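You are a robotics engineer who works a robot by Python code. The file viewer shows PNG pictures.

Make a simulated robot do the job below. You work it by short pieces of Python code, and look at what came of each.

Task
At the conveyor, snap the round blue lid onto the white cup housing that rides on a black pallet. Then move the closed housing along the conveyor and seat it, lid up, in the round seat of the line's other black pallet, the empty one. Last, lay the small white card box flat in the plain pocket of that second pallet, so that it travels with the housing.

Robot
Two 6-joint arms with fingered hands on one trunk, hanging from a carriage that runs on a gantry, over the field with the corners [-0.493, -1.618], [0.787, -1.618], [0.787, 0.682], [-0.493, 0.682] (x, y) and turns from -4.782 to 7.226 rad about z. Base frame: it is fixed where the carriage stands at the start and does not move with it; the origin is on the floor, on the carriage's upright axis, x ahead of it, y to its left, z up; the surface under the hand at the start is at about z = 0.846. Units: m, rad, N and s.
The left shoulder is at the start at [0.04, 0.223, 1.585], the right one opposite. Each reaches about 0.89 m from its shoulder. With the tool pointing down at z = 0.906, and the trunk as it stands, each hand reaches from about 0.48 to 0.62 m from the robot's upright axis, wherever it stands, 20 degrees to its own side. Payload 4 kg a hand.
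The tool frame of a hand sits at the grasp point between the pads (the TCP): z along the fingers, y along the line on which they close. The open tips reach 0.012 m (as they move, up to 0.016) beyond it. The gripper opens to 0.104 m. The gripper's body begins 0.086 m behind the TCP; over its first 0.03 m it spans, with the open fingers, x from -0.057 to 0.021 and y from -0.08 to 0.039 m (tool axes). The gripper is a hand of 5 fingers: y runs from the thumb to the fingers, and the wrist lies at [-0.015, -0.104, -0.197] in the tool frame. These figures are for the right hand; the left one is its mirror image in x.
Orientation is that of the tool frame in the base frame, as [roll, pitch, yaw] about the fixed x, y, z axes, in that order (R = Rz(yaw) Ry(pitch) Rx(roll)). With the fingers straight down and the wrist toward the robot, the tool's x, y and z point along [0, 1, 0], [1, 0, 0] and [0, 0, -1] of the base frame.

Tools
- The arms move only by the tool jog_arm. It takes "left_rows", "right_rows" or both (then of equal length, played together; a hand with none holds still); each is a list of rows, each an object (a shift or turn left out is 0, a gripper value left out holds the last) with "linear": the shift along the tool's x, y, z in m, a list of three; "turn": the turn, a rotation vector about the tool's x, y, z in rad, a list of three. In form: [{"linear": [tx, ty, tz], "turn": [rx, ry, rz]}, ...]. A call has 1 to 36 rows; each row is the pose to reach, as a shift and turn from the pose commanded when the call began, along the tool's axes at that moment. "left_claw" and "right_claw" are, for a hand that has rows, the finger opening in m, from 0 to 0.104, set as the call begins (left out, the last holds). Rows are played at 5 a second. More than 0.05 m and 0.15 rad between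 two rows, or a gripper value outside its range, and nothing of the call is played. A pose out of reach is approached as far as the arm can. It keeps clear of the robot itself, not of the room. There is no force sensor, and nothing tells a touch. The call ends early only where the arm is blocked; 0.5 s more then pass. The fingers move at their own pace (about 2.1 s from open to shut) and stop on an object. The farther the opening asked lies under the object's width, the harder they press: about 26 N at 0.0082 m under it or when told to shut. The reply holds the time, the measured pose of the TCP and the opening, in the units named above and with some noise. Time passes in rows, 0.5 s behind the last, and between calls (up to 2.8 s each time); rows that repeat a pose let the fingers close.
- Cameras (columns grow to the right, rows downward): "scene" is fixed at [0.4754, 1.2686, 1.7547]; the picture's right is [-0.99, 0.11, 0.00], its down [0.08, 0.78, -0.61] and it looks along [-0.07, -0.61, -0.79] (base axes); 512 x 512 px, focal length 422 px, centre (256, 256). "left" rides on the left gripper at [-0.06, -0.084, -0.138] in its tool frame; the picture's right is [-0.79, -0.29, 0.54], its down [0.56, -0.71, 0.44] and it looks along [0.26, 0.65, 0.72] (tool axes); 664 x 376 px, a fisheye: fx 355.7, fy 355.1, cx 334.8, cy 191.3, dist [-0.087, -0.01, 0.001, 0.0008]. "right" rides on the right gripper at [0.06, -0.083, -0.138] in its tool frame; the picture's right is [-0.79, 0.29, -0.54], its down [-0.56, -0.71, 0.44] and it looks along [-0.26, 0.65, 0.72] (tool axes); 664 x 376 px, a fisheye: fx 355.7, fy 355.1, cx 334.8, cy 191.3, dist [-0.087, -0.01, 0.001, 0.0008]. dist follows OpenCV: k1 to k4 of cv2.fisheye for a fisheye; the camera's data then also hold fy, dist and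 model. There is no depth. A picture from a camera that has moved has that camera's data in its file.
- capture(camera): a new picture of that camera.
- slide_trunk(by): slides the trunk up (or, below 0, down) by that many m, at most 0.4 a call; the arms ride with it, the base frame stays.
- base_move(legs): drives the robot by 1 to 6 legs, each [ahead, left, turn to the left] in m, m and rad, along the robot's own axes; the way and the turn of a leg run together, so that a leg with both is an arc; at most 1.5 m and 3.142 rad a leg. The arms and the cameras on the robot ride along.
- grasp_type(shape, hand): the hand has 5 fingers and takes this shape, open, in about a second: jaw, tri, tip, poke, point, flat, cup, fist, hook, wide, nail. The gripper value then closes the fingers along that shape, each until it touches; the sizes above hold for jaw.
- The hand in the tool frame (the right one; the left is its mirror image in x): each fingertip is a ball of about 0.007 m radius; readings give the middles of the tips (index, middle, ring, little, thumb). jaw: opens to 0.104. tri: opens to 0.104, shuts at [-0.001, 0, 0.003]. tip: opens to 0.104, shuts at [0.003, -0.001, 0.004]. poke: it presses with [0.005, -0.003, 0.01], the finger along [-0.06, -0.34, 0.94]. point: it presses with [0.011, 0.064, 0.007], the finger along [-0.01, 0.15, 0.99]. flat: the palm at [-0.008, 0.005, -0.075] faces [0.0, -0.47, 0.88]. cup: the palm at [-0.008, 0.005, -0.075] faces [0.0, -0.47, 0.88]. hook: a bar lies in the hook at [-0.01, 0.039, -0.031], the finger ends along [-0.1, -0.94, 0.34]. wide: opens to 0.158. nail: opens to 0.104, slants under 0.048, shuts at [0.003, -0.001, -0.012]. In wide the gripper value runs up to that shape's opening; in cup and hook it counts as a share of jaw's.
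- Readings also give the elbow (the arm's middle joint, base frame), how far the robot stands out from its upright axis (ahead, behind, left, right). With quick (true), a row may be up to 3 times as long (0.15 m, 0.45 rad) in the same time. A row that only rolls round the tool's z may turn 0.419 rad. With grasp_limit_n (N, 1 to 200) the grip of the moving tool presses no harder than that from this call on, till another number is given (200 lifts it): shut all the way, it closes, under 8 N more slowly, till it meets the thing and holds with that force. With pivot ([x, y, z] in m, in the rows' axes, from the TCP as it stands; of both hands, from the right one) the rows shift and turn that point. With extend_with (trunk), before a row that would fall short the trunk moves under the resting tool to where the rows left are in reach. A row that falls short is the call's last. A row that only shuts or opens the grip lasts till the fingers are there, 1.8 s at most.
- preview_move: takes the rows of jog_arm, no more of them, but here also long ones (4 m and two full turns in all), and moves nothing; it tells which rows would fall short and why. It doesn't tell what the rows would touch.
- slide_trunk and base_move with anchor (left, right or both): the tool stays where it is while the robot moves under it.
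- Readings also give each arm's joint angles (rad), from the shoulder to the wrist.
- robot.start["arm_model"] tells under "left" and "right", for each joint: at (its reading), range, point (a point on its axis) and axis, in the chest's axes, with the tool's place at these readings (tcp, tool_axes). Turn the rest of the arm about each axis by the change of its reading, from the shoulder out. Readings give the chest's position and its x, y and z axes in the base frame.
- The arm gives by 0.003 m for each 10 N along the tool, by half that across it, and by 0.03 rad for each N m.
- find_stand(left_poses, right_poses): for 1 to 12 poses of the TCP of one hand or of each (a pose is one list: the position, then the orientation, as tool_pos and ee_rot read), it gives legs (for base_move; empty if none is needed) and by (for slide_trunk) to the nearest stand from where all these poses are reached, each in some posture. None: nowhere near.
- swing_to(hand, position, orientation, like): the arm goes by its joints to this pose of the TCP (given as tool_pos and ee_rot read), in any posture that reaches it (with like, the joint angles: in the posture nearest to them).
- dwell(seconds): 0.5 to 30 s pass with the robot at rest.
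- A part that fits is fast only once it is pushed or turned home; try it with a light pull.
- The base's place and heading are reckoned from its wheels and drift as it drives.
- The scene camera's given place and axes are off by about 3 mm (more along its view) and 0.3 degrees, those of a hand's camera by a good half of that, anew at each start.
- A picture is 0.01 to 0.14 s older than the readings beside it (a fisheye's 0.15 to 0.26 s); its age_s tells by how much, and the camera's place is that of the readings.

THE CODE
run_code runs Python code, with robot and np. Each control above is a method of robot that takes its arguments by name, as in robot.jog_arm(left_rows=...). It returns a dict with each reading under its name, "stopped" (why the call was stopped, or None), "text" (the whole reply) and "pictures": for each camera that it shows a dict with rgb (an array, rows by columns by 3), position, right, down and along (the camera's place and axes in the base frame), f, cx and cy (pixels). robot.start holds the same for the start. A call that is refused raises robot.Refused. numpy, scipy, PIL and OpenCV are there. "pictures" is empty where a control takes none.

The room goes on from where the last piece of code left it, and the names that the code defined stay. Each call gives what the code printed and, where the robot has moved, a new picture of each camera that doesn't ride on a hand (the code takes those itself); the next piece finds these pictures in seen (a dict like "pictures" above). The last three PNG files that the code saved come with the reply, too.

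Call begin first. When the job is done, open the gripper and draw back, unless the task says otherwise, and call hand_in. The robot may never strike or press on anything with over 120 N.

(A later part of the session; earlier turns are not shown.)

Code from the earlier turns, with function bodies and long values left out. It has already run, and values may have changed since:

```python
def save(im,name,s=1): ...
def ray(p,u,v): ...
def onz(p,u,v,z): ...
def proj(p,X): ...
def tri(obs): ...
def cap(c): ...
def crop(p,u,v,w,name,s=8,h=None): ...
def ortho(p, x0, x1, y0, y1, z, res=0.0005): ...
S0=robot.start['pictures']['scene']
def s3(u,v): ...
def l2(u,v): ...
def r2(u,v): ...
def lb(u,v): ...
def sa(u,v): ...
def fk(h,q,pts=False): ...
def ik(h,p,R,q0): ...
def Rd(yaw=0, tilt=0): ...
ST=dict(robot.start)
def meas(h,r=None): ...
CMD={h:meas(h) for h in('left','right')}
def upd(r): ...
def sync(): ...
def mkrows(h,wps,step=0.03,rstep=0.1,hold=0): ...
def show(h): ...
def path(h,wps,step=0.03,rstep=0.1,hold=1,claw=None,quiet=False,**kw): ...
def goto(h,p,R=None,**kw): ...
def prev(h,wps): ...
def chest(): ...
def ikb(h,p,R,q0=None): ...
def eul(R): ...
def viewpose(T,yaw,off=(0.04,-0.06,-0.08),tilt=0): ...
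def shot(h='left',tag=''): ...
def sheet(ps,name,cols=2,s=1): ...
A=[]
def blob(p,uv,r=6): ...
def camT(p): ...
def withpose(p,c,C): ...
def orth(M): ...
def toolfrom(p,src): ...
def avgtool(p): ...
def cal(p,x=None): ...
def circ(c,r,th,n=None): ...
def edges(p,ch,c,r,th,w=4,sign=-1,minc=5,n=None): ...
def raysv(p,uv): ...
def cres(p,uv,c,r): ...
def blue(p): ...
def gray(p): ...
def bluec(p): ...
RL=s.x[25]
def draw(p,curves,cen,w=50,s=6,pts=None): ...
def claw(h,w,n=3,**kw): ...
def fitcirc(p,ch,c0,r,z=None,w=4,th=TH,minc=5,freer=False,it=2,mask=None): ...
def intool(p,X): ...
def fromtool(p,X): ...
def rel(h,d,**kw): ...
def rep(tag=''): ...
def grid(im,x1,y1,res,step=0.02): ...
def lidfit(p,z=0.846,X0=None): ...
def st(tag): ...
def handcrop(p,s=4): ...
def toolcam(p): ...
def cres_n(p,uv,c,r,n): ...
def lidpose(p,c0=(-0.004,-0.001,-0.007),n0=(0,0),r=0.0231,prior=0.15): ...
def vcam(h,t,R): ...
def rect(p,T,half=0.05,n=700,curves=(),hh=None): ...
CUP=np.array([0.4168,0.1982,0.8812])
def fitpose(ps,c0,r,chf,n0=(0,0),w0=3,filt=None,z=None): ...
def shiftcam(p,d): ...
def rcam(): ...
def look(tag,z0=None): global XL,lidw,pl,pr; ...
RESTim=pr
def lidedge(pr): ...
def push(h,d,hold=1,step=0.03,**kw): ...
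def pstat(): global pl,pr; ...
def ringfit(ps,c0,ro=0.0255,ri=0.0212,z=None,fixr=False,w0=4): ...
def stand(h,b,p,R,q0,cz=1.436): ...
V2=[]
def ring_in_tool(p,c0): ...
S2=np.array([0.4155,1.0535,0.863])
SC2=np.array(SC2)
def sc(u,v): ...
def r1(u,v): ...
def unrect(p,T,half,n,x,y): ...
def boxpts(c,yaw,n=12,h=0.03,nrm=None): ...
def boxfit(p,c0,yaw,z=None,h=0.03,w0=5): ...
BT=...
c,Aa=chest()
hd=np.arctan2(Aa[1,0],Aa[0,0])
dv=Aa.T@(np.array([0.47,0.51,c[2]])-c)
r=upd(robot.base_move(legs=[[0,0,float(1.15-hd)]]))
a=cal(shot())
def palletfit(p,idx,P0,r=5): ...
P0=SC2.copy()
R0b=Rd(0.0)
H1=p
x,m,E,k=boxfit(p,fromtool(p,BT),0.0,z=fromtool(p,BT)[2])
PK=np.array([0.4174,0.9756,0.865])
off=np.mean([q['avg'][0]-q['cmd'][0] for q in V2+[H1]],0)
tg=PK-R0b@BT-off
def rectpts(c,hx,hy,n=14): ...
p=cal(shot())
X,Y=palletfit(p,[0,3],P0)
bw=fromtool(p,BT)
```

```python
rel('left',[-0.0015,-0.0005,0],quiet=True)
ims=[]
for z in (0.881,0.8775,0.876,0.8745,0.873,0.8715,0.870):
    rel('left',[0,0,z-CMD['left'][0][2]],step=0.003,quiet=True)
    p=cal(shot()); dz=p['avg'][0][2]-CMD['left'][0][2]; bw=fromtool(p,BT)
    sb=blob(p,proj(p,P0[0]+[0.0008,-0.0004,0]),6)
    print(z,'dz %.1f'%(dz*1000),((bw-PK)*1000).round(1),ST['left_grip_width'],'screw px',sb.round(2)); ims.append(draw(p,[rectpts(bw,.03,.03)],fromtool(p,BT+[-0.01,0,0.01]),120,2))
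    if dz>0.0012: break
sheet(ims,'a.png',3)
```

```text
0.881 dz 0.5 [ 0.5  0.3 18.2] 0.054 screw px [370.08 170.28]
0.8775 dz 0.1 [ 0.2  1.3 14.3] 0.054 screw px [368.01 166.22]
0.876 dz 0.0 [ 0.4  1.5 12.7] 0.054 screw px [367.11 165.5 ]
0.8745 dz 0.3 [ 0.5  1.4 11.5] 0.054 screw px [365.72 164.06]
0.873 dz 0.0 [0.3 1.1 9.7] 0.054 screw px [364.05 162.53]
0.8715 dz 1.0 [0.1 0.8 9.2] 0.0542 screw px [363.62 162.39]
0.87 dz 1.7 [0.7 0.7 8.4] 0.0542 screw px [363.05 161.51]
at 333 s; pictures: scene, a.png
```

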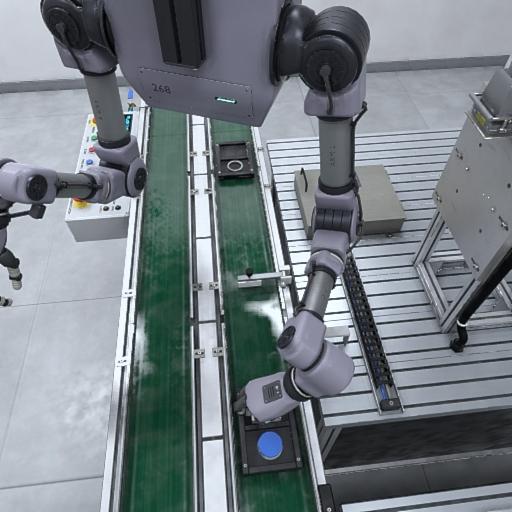

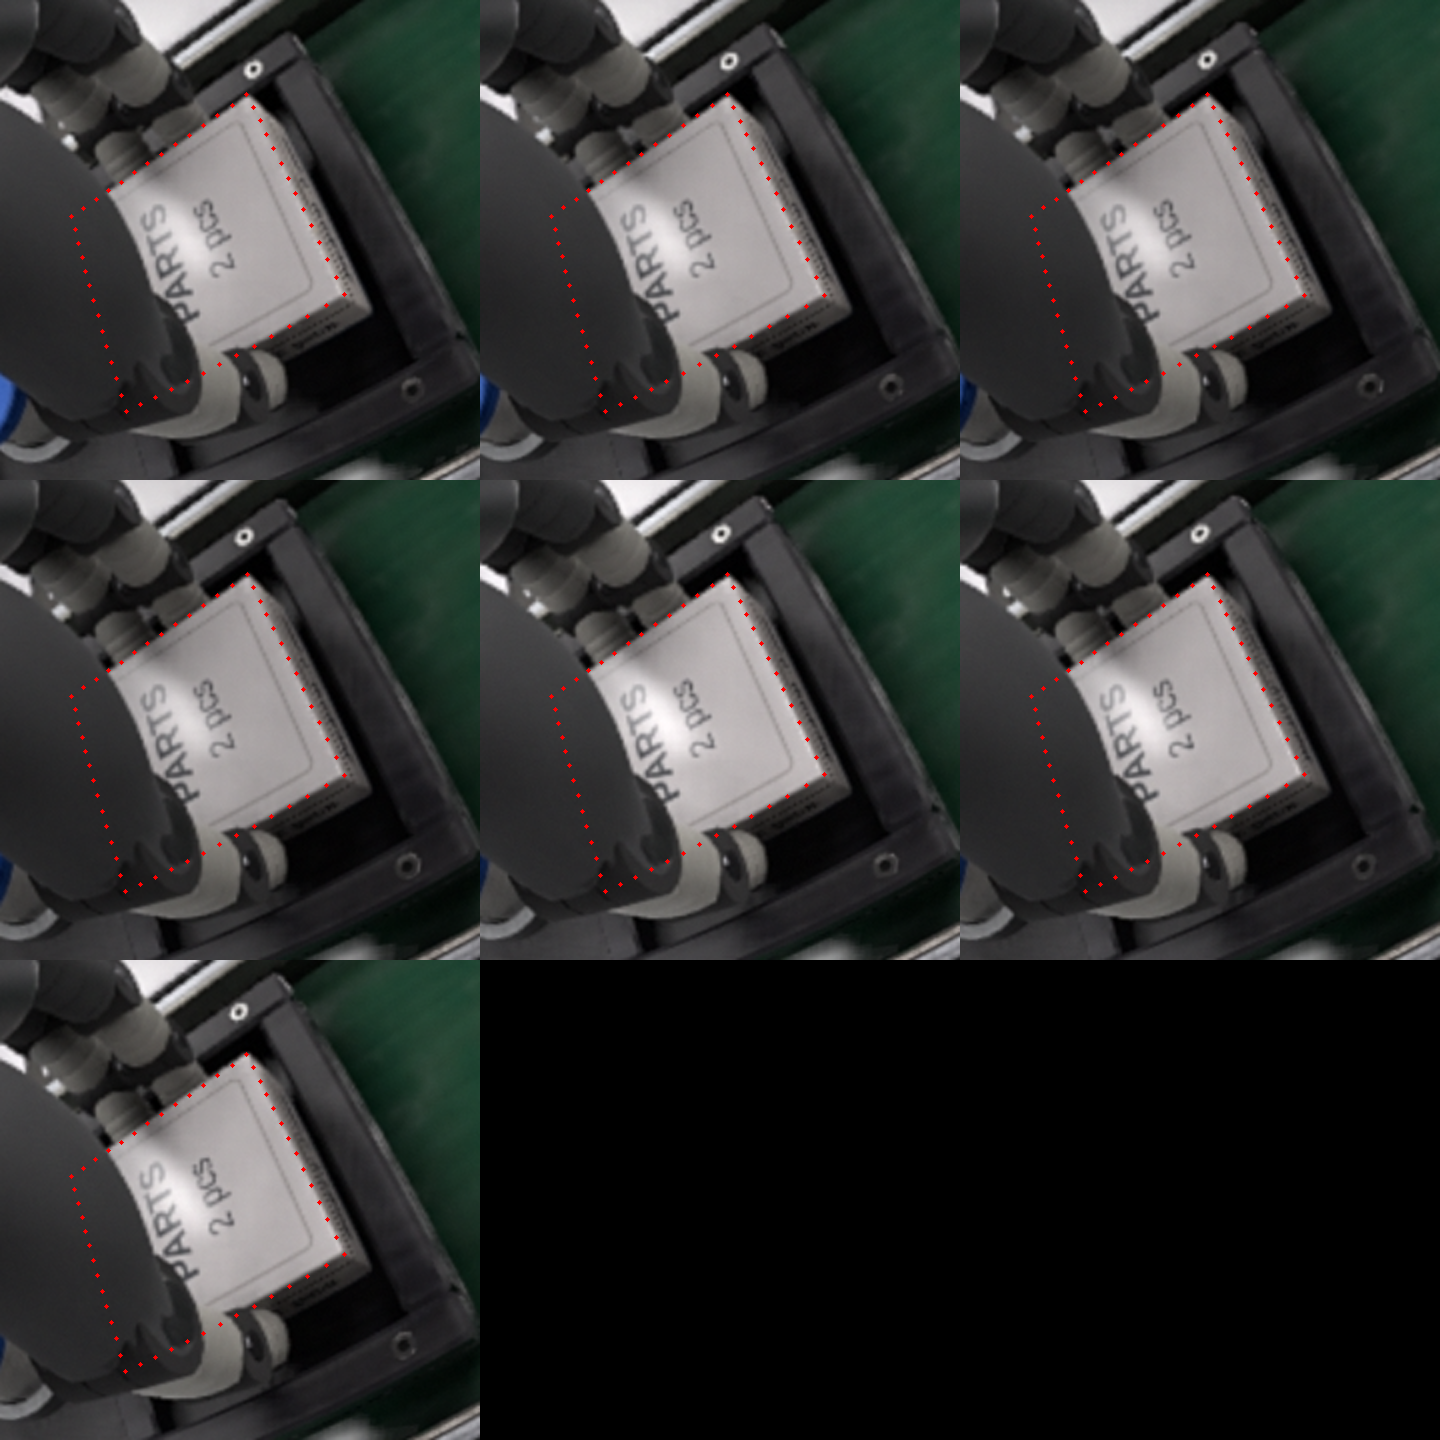

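```python
rel('left',[0,0,0.0025],quiet=True)
claw('left',0.064,n=4)
p=cal(shot()); print(ST['left_fingertips'],ST['left_grip_width']); ims=[draw(p,[],fromtool(p,BT+[-0.01,0,0.01]),120,3)]
rel('left',[-0.001,0,0.006],step=0.002,quiet=True)
claw('left',0.070,n=2)
p=cal(shot()); ims.append(draw(p,[],fromtool(p,BT+[-0.01,0,0.01]),120,3))
rel('left',[0,0,0.05],step=0.008,quiet=True)
F=[]; T=np.array([0.417,1.015,0.875])
for y,o in ((0.1,(0.03,-0.06,-0.065)),(0.8,(0.06,-0.06,-0.065)),(1.3,(0.07,-0.05,-0.06))):
    pp,R=viewpose(T,y,o); goto('left',pp,R,quiet=True); F.append(cal(shot()))
sheet(ims,'a.png'); sheet([rect(q,T,0.09,620) for q in F],'b.png',3)
```

```text
[[-0.009, 0.039, 0.0043], [0.0095, 0.0379, 0.0038], [0.0277, -0.0047, -0.0627], [0.0419, -0.0083, -0.0676], [0.0004, -0.0404, 0.0025]] 0.0632
at 347 s; pictures: scene, a.png, b.png
```

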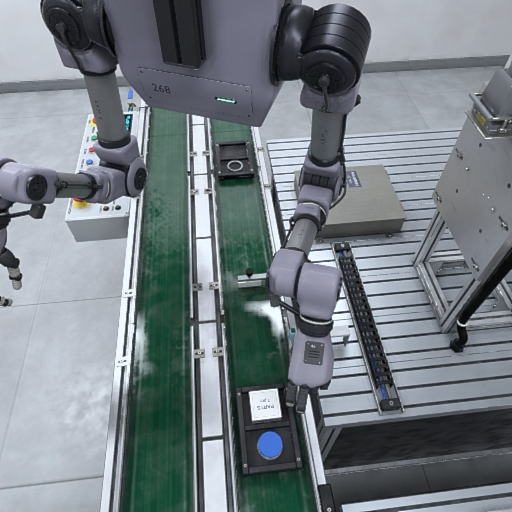

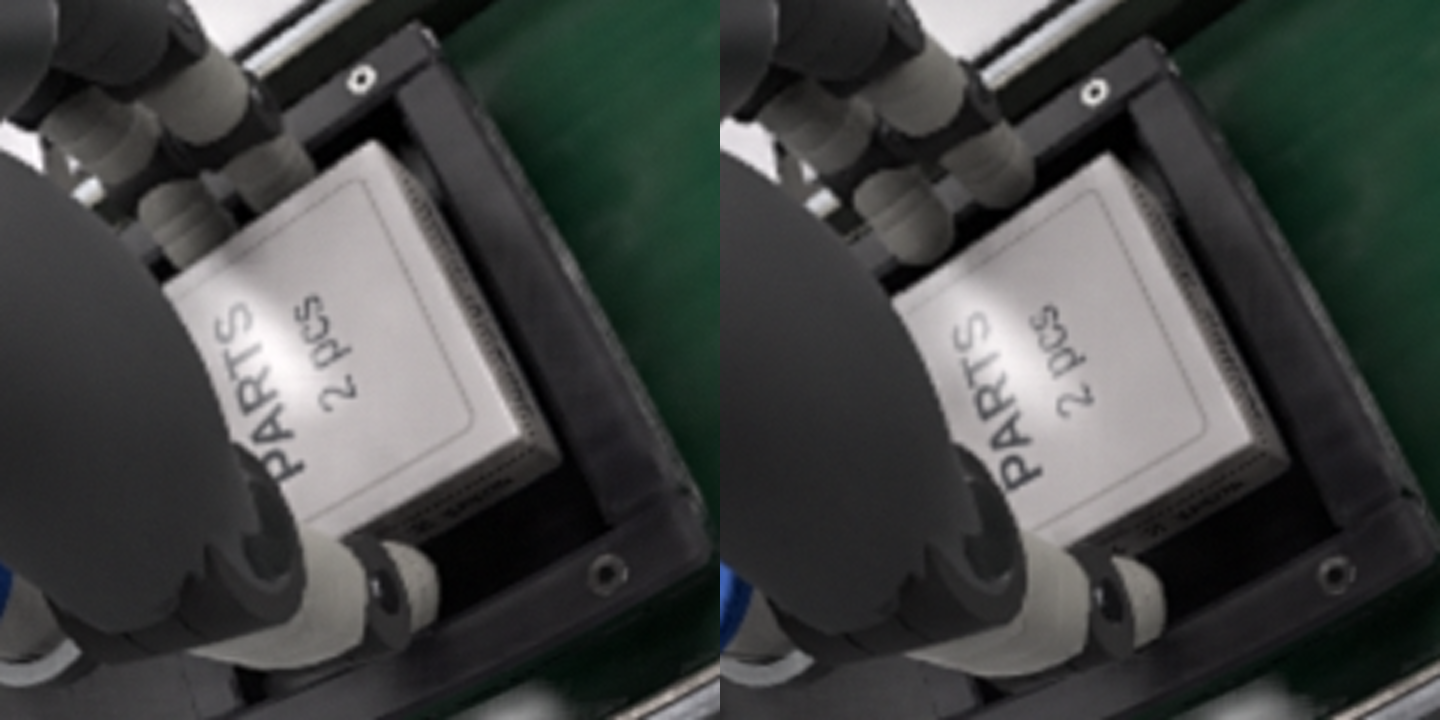

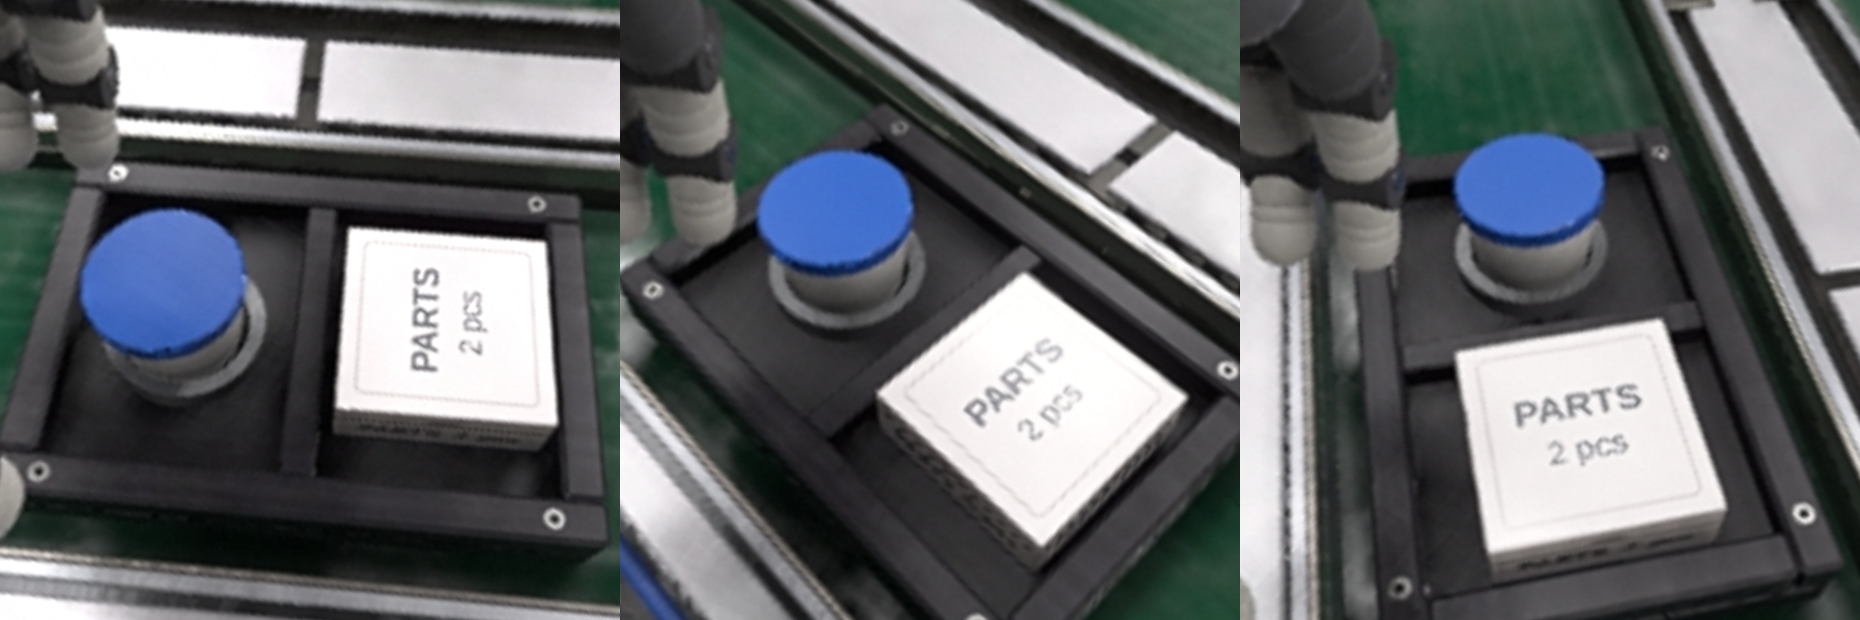

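```python
cs=[[(348,227),(546,241),(558,426),(335,408)],[(411,272),(568,397),(422,550),(257,398)],[(422,318),(487,509),(249,554),(215,351)]]
for j in range(4):
    X,res=tri([unrect(F[i],T,0.09,620,*cs[i][j]) for i in range(3)]); print('box corner',X,np.round(np.array(res)*1000,1))
x,m,E=fitpose(F,[0.4175,1.0565,0.886],RL,blue,w0=4); print('lid',x,m); print('ring',ringfit(F,S2,0.025,0.0203,fixr=True))
c,Aa=chest(); hd=np.arctan2(Aa[1,0],Aa[0,0])
path('left',[(c+Aa@np.array([0.44,0.33,-0.40]),Rd(hd))],claw=0.1,step=0.025)
RV2=(c+Aa@np.array([0.52,-0.0,-0.505]),Rd(hd+1.15,0.72)); print(RV2[0],ikb('right',*RV2))
w=[(c+Aa@np.array([0.48,-0.16,-0.42]),Rd(hd+0.8,0.6)),(c+Aa@np.array([0.5,-0.06,-0.47]),RV2[1]),RV2]
rows,_=mkrows('right',w,0.05,0.15); t=robot.preview_move(right_rows=rows)['text']; print(t)
if 'fall short' not in t:
    path('right',w,step=0.03); q=shot('right')
    sheet([rect(q,[0.417,1.02,0.872],0.09,1200,hh=0.04),rect(RESTim,CUP-[0,0,0.009],0.09,1200,hh=0.04)],'a.png',1)
```

```text
box corner [0.4484 1.0055 0.8743] [0.7 1.3 0.8]
box corner [0.4476 0.9456 0.8749] [0.2 0.3 0.3]
box corner [0.388  0.9454 0.8738] [0.3 0.6 0.9]
box corner [0.3876 1.0055 0.8739] [0.1 1.1 1.1]
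lid [ 0.4177  1.0568  0.8865 -0.0191  0.0299] 0.23402407200065983
ring (array([0.4176, 1.0542, 0.8608, 0.025 , 0.0203]), np.float64(0.21440238069464837))
left pos [0.3462 1.0428 1.037 ] err mm [ 1.4 -0.6  0.6] rot err [0.003 0.001 0.002] grip 0.0964 q [-0.079, 0.304, 0.0, 2.171, 0.227, -1.426, 0.169] elbow [0.187, 0.6821, 1.1072] chest [0.4678, 0.507, 1.4364]
[0.6789 0.9825 0.9314] (array([ 0.2114, -0.0911,  0.    ,  1.3401,  1.2642, -1.135 , -1.4947]), np.float64(1.5149397213675628e-10), np.float64(0.3103014247511789), np.float64(0.09263762489676362))
every row is in reach
right fingertips at the last pose, as now bent (base frame): [[0.664, 0.989, 0.939], [0.677, 1.001, 0.939], [0.69, 1.01, 0.942], [0.711, 1.018, 0.951], [0.687, 0.974, 0.916]]
right pos [0.6777 0.9815 0.9298] err mm [-1.2 -1.  -1.6] rot err [-0.003 -0.004  0.001] grip 0.0199 q [0.209, -0.091, 0.0, 1.342, 1.258, -1.136, -1.494] elbow [0.6997, 0.5579, 1.1072] chest [0.4678, 0.5072, 1.4364]
at 353 s; pictures: scene, a.png
```

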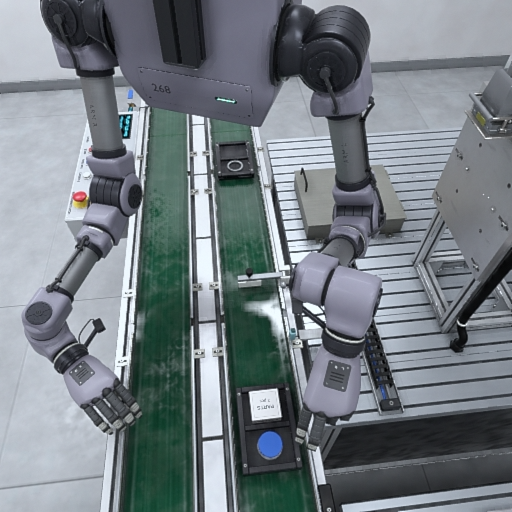

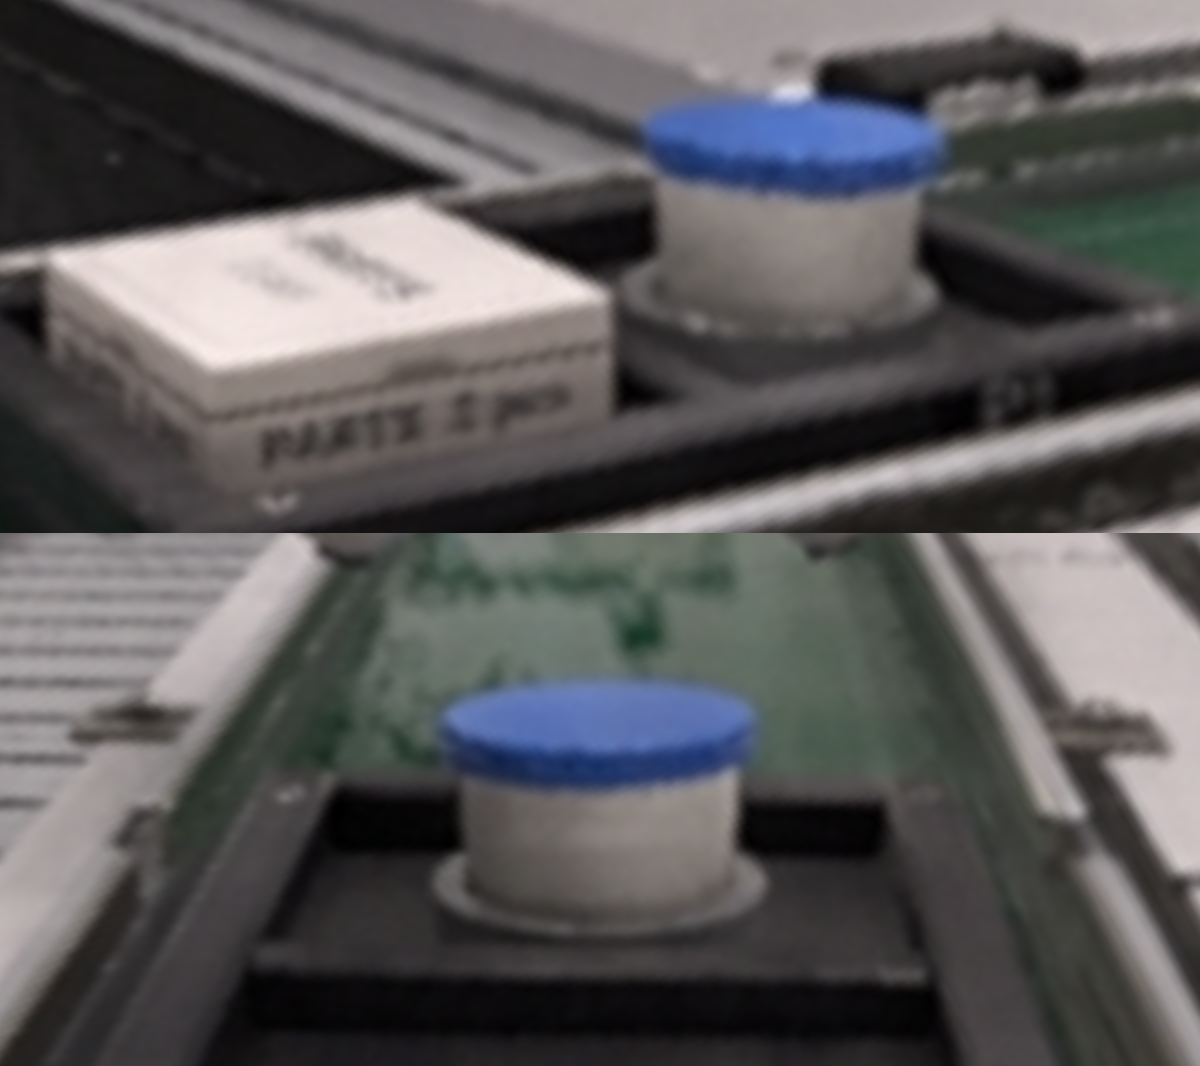

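```python
x0,m,E=fitpose([cal(v) for v in A],[0.6376,0.4322,0.846],RL,blue,w0=4); print('lid on belt (level), same fit:',x0,m)
for pos,y,tl in (([0.60,1.03,0.925],2.65,0.75),([0.60,1.01,0.925],2.5,0.75),([0.62,1.0,0.925],2.4,0.75)):
    Rv=Rd(y,tl); v=vcam('right',np.array(pos),Rv); print(pos,ikb('right',pos,Rv)[1:],proj(v,S2),v['position'])
    rows,_=mkrows('right',[(pos,Rv)],0.05,0.15); t=robot.preview_move(right_rows=rows)['text']; print(t[:150])
    if 'fall short' not in t:
        goto('right',pos,Rv,step=0.02); q2=shot('right'); break
save(rect(q2,[0.4176,1.0545,0.873],0.04,1200,hh=0.028),'a.png')
```

```text
lid on belt (level), same fit: [ 0.6376  0.4322  0.846   0.005  -0.0004] 0.23387700316881407
[0.6, 1.03, 0.925] (np.float64(2.7716382000232445e-08), np.float64(0.2223218552800306), np.float64(0.01569377593264882)) [209.4127 201.1801] [0.7081 0.904  0.9694]
every row is in reach
right fingertips at the last pose, as now bent (base frame): [[0.584, 1.031, 0.932], [0.592, 1.046, 0.932], [0.602, 1.06, 0.936]
right pos [0.6021 1.0298 0.9255] err mm [ 2.1 -0.2  0.5] rot err [ 0.001  0.    -0.006] grip 0.0199 q [0.667, -0.178, 0.0, 0.55, 1.335, -1.29, -1.883] elbow [0.7275, 0.6928, 1.1885] chest [0.4677, 0.5072, 1.4364]
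at 355 s; pictures: scene, a.png
```

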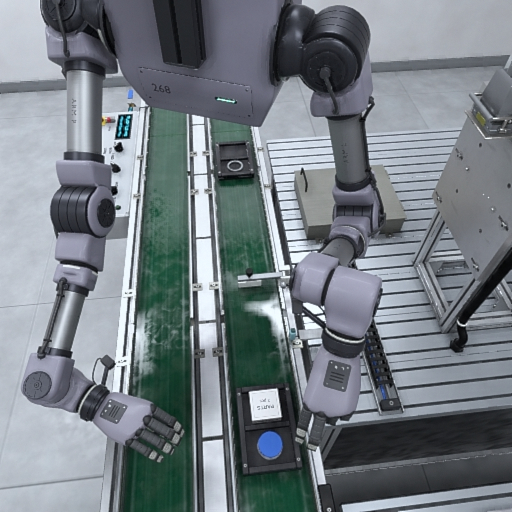

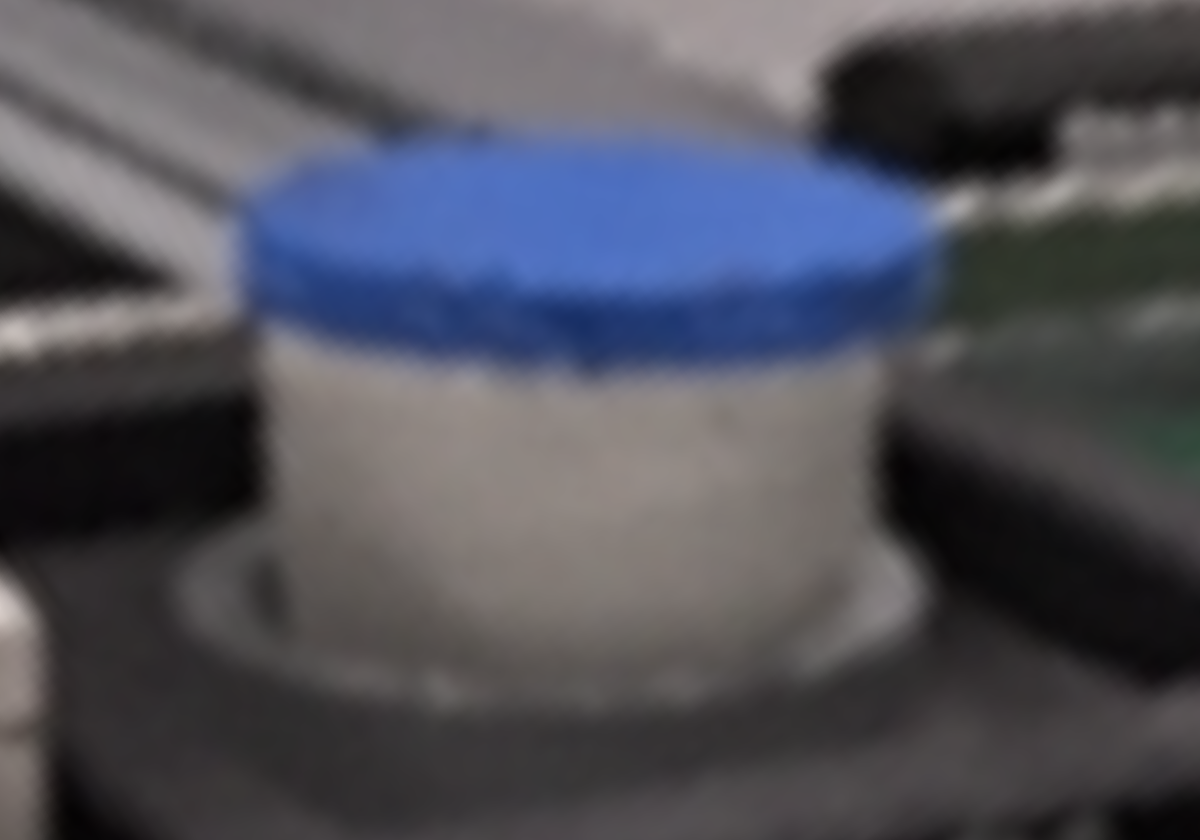

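```python
c,Aa=chest(); hd=np.arctan2(Aa[1,0],Aa[0,0])
path('right',[([0.66,0.99,0.945],Rd(2.4,0.72)),(c+Aa@np.array([0.5,-0.06,-0.46]),RV2[1]),(c+Aa@np.array([0.48,-0.16,-0.41]),Rd(hd+0.8,0.6)),(c+Aa@np.array([0.44,-0.28,-0.37]),Rd(hd))],step=0.03)
claw('right',0.1,n=6)
dv=Aa.T@np.array([0.06,-0.25,0])
r=upd(robot.base_move(legs=[[float(dv[0]),float(dv[1]),0]])); sync(); show('left'); show('right')
upd(robot.dwell(seconds=2))
s=cap('scene'); save(np.hstack([S0['rgb'],s['rgb']]),'a.png',1.7); crop(s,268,428,55,'b.png',8)
```

```text
right pos [0.9025 0.7964 1.0671] err mm [0.3 0.7 0.7] rot err [ 0.    -0.003 -0.008] grip 0.0199 q [0.01, 0.047, 0.0, 2.236, 0.031, -1.599, 0.031] elbow [0.7159, 0.4778, 1.0917] chest [0.4678, 0.5072, 1.4364]
left pos [0.4046 0.7924 1.0373] err mm [0. 0. 0.] rot err [0. 0. 0.] grip 0.0964 q [-0.079, 0.304, 0.0, 2.171, 0.227, -1.424, 0.171] elbow [0.2481, 0.4308, 1.1066] chest [0.5267, 0.2559, 1.4365]
right pos [0.961  0.5432 1.0661] err mm [0. 0. 0.] rot err [0. 0. 0.] grip 0.0969 q [0.009, 0.049, 0.0, 2.236, 0.033, -1.597, 0.031] elbow [0.7761, 0.2254, 1.0921] chest [0.5267, 0.2559, 1.4365]
b.png origin 213 373 scale 8
at 367 s; pictures: scene, a.png, b.png
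```

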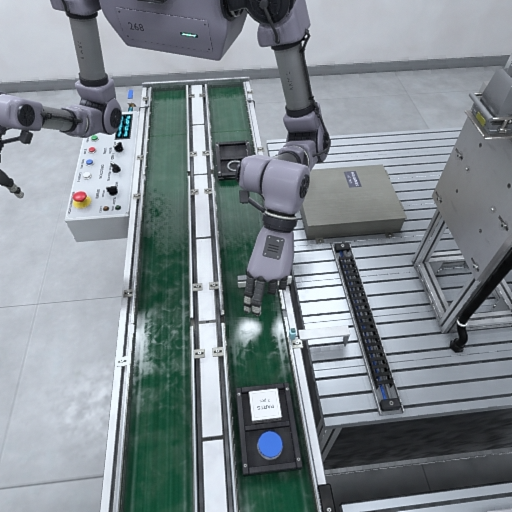

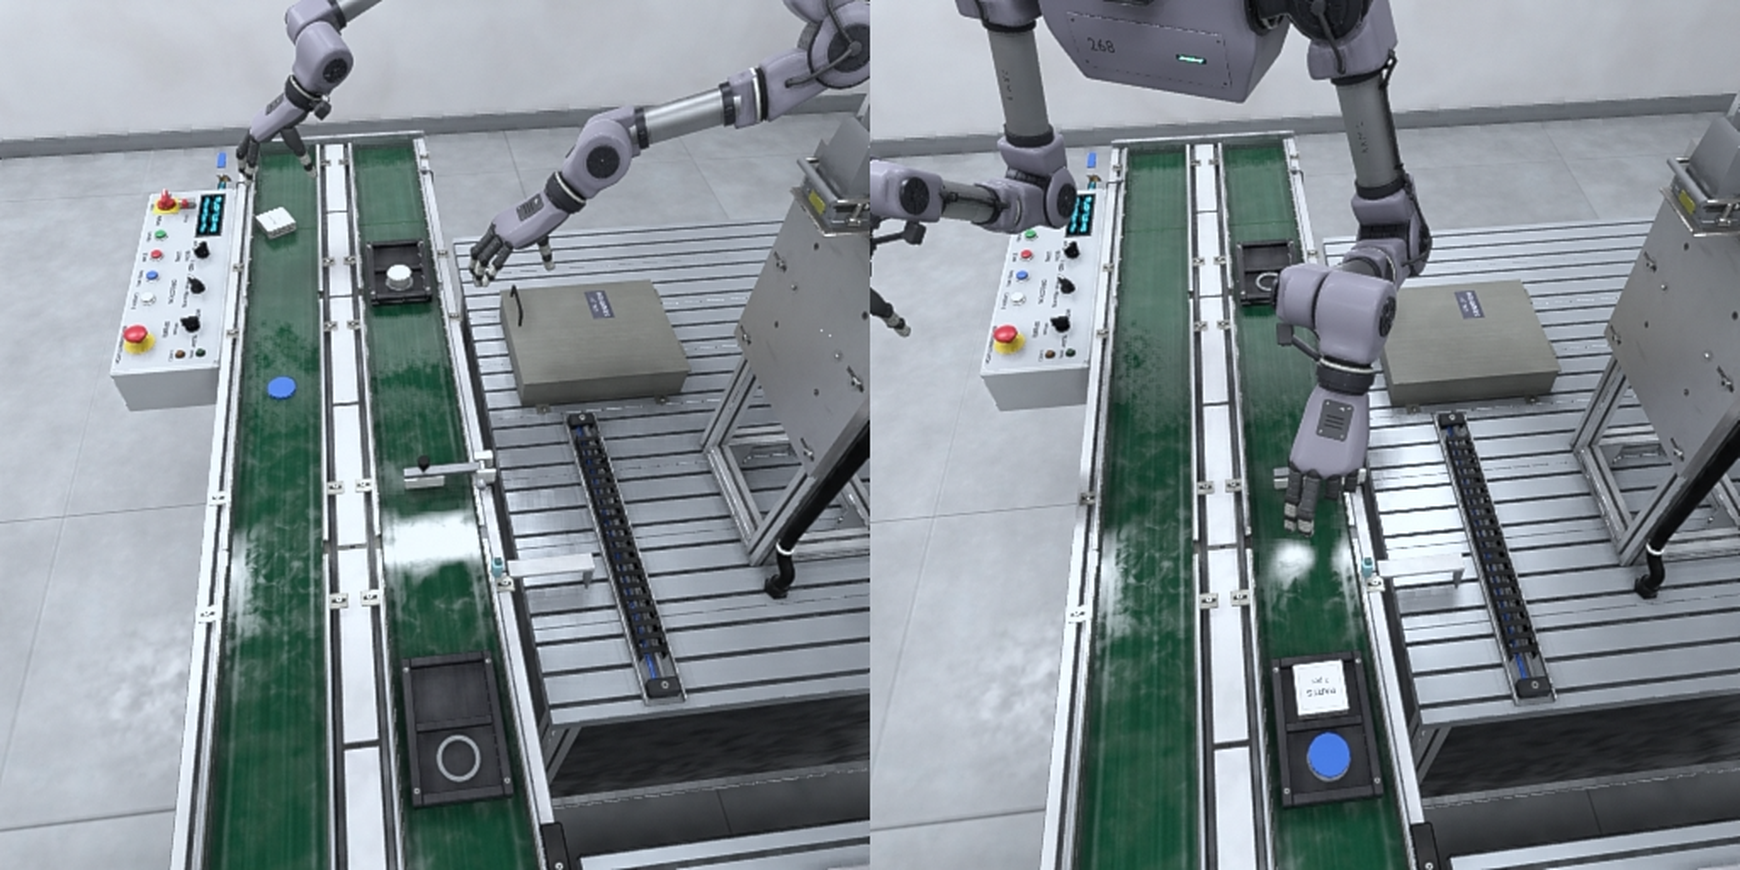

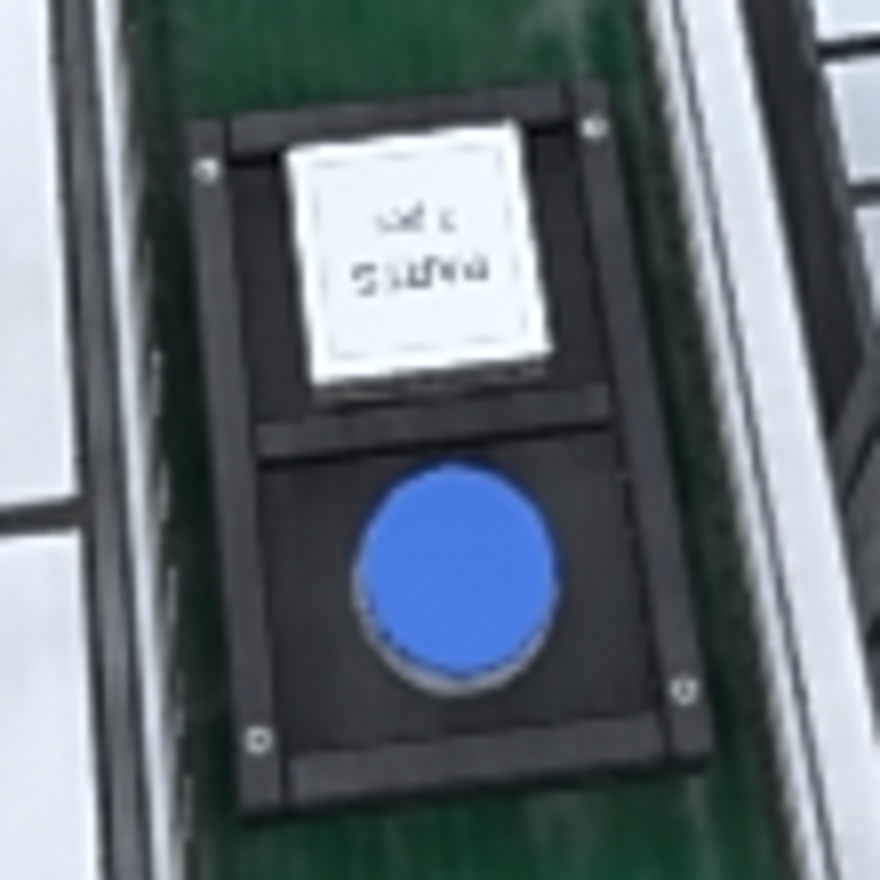

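Request:
hand_in()

```text
Handed in.
```

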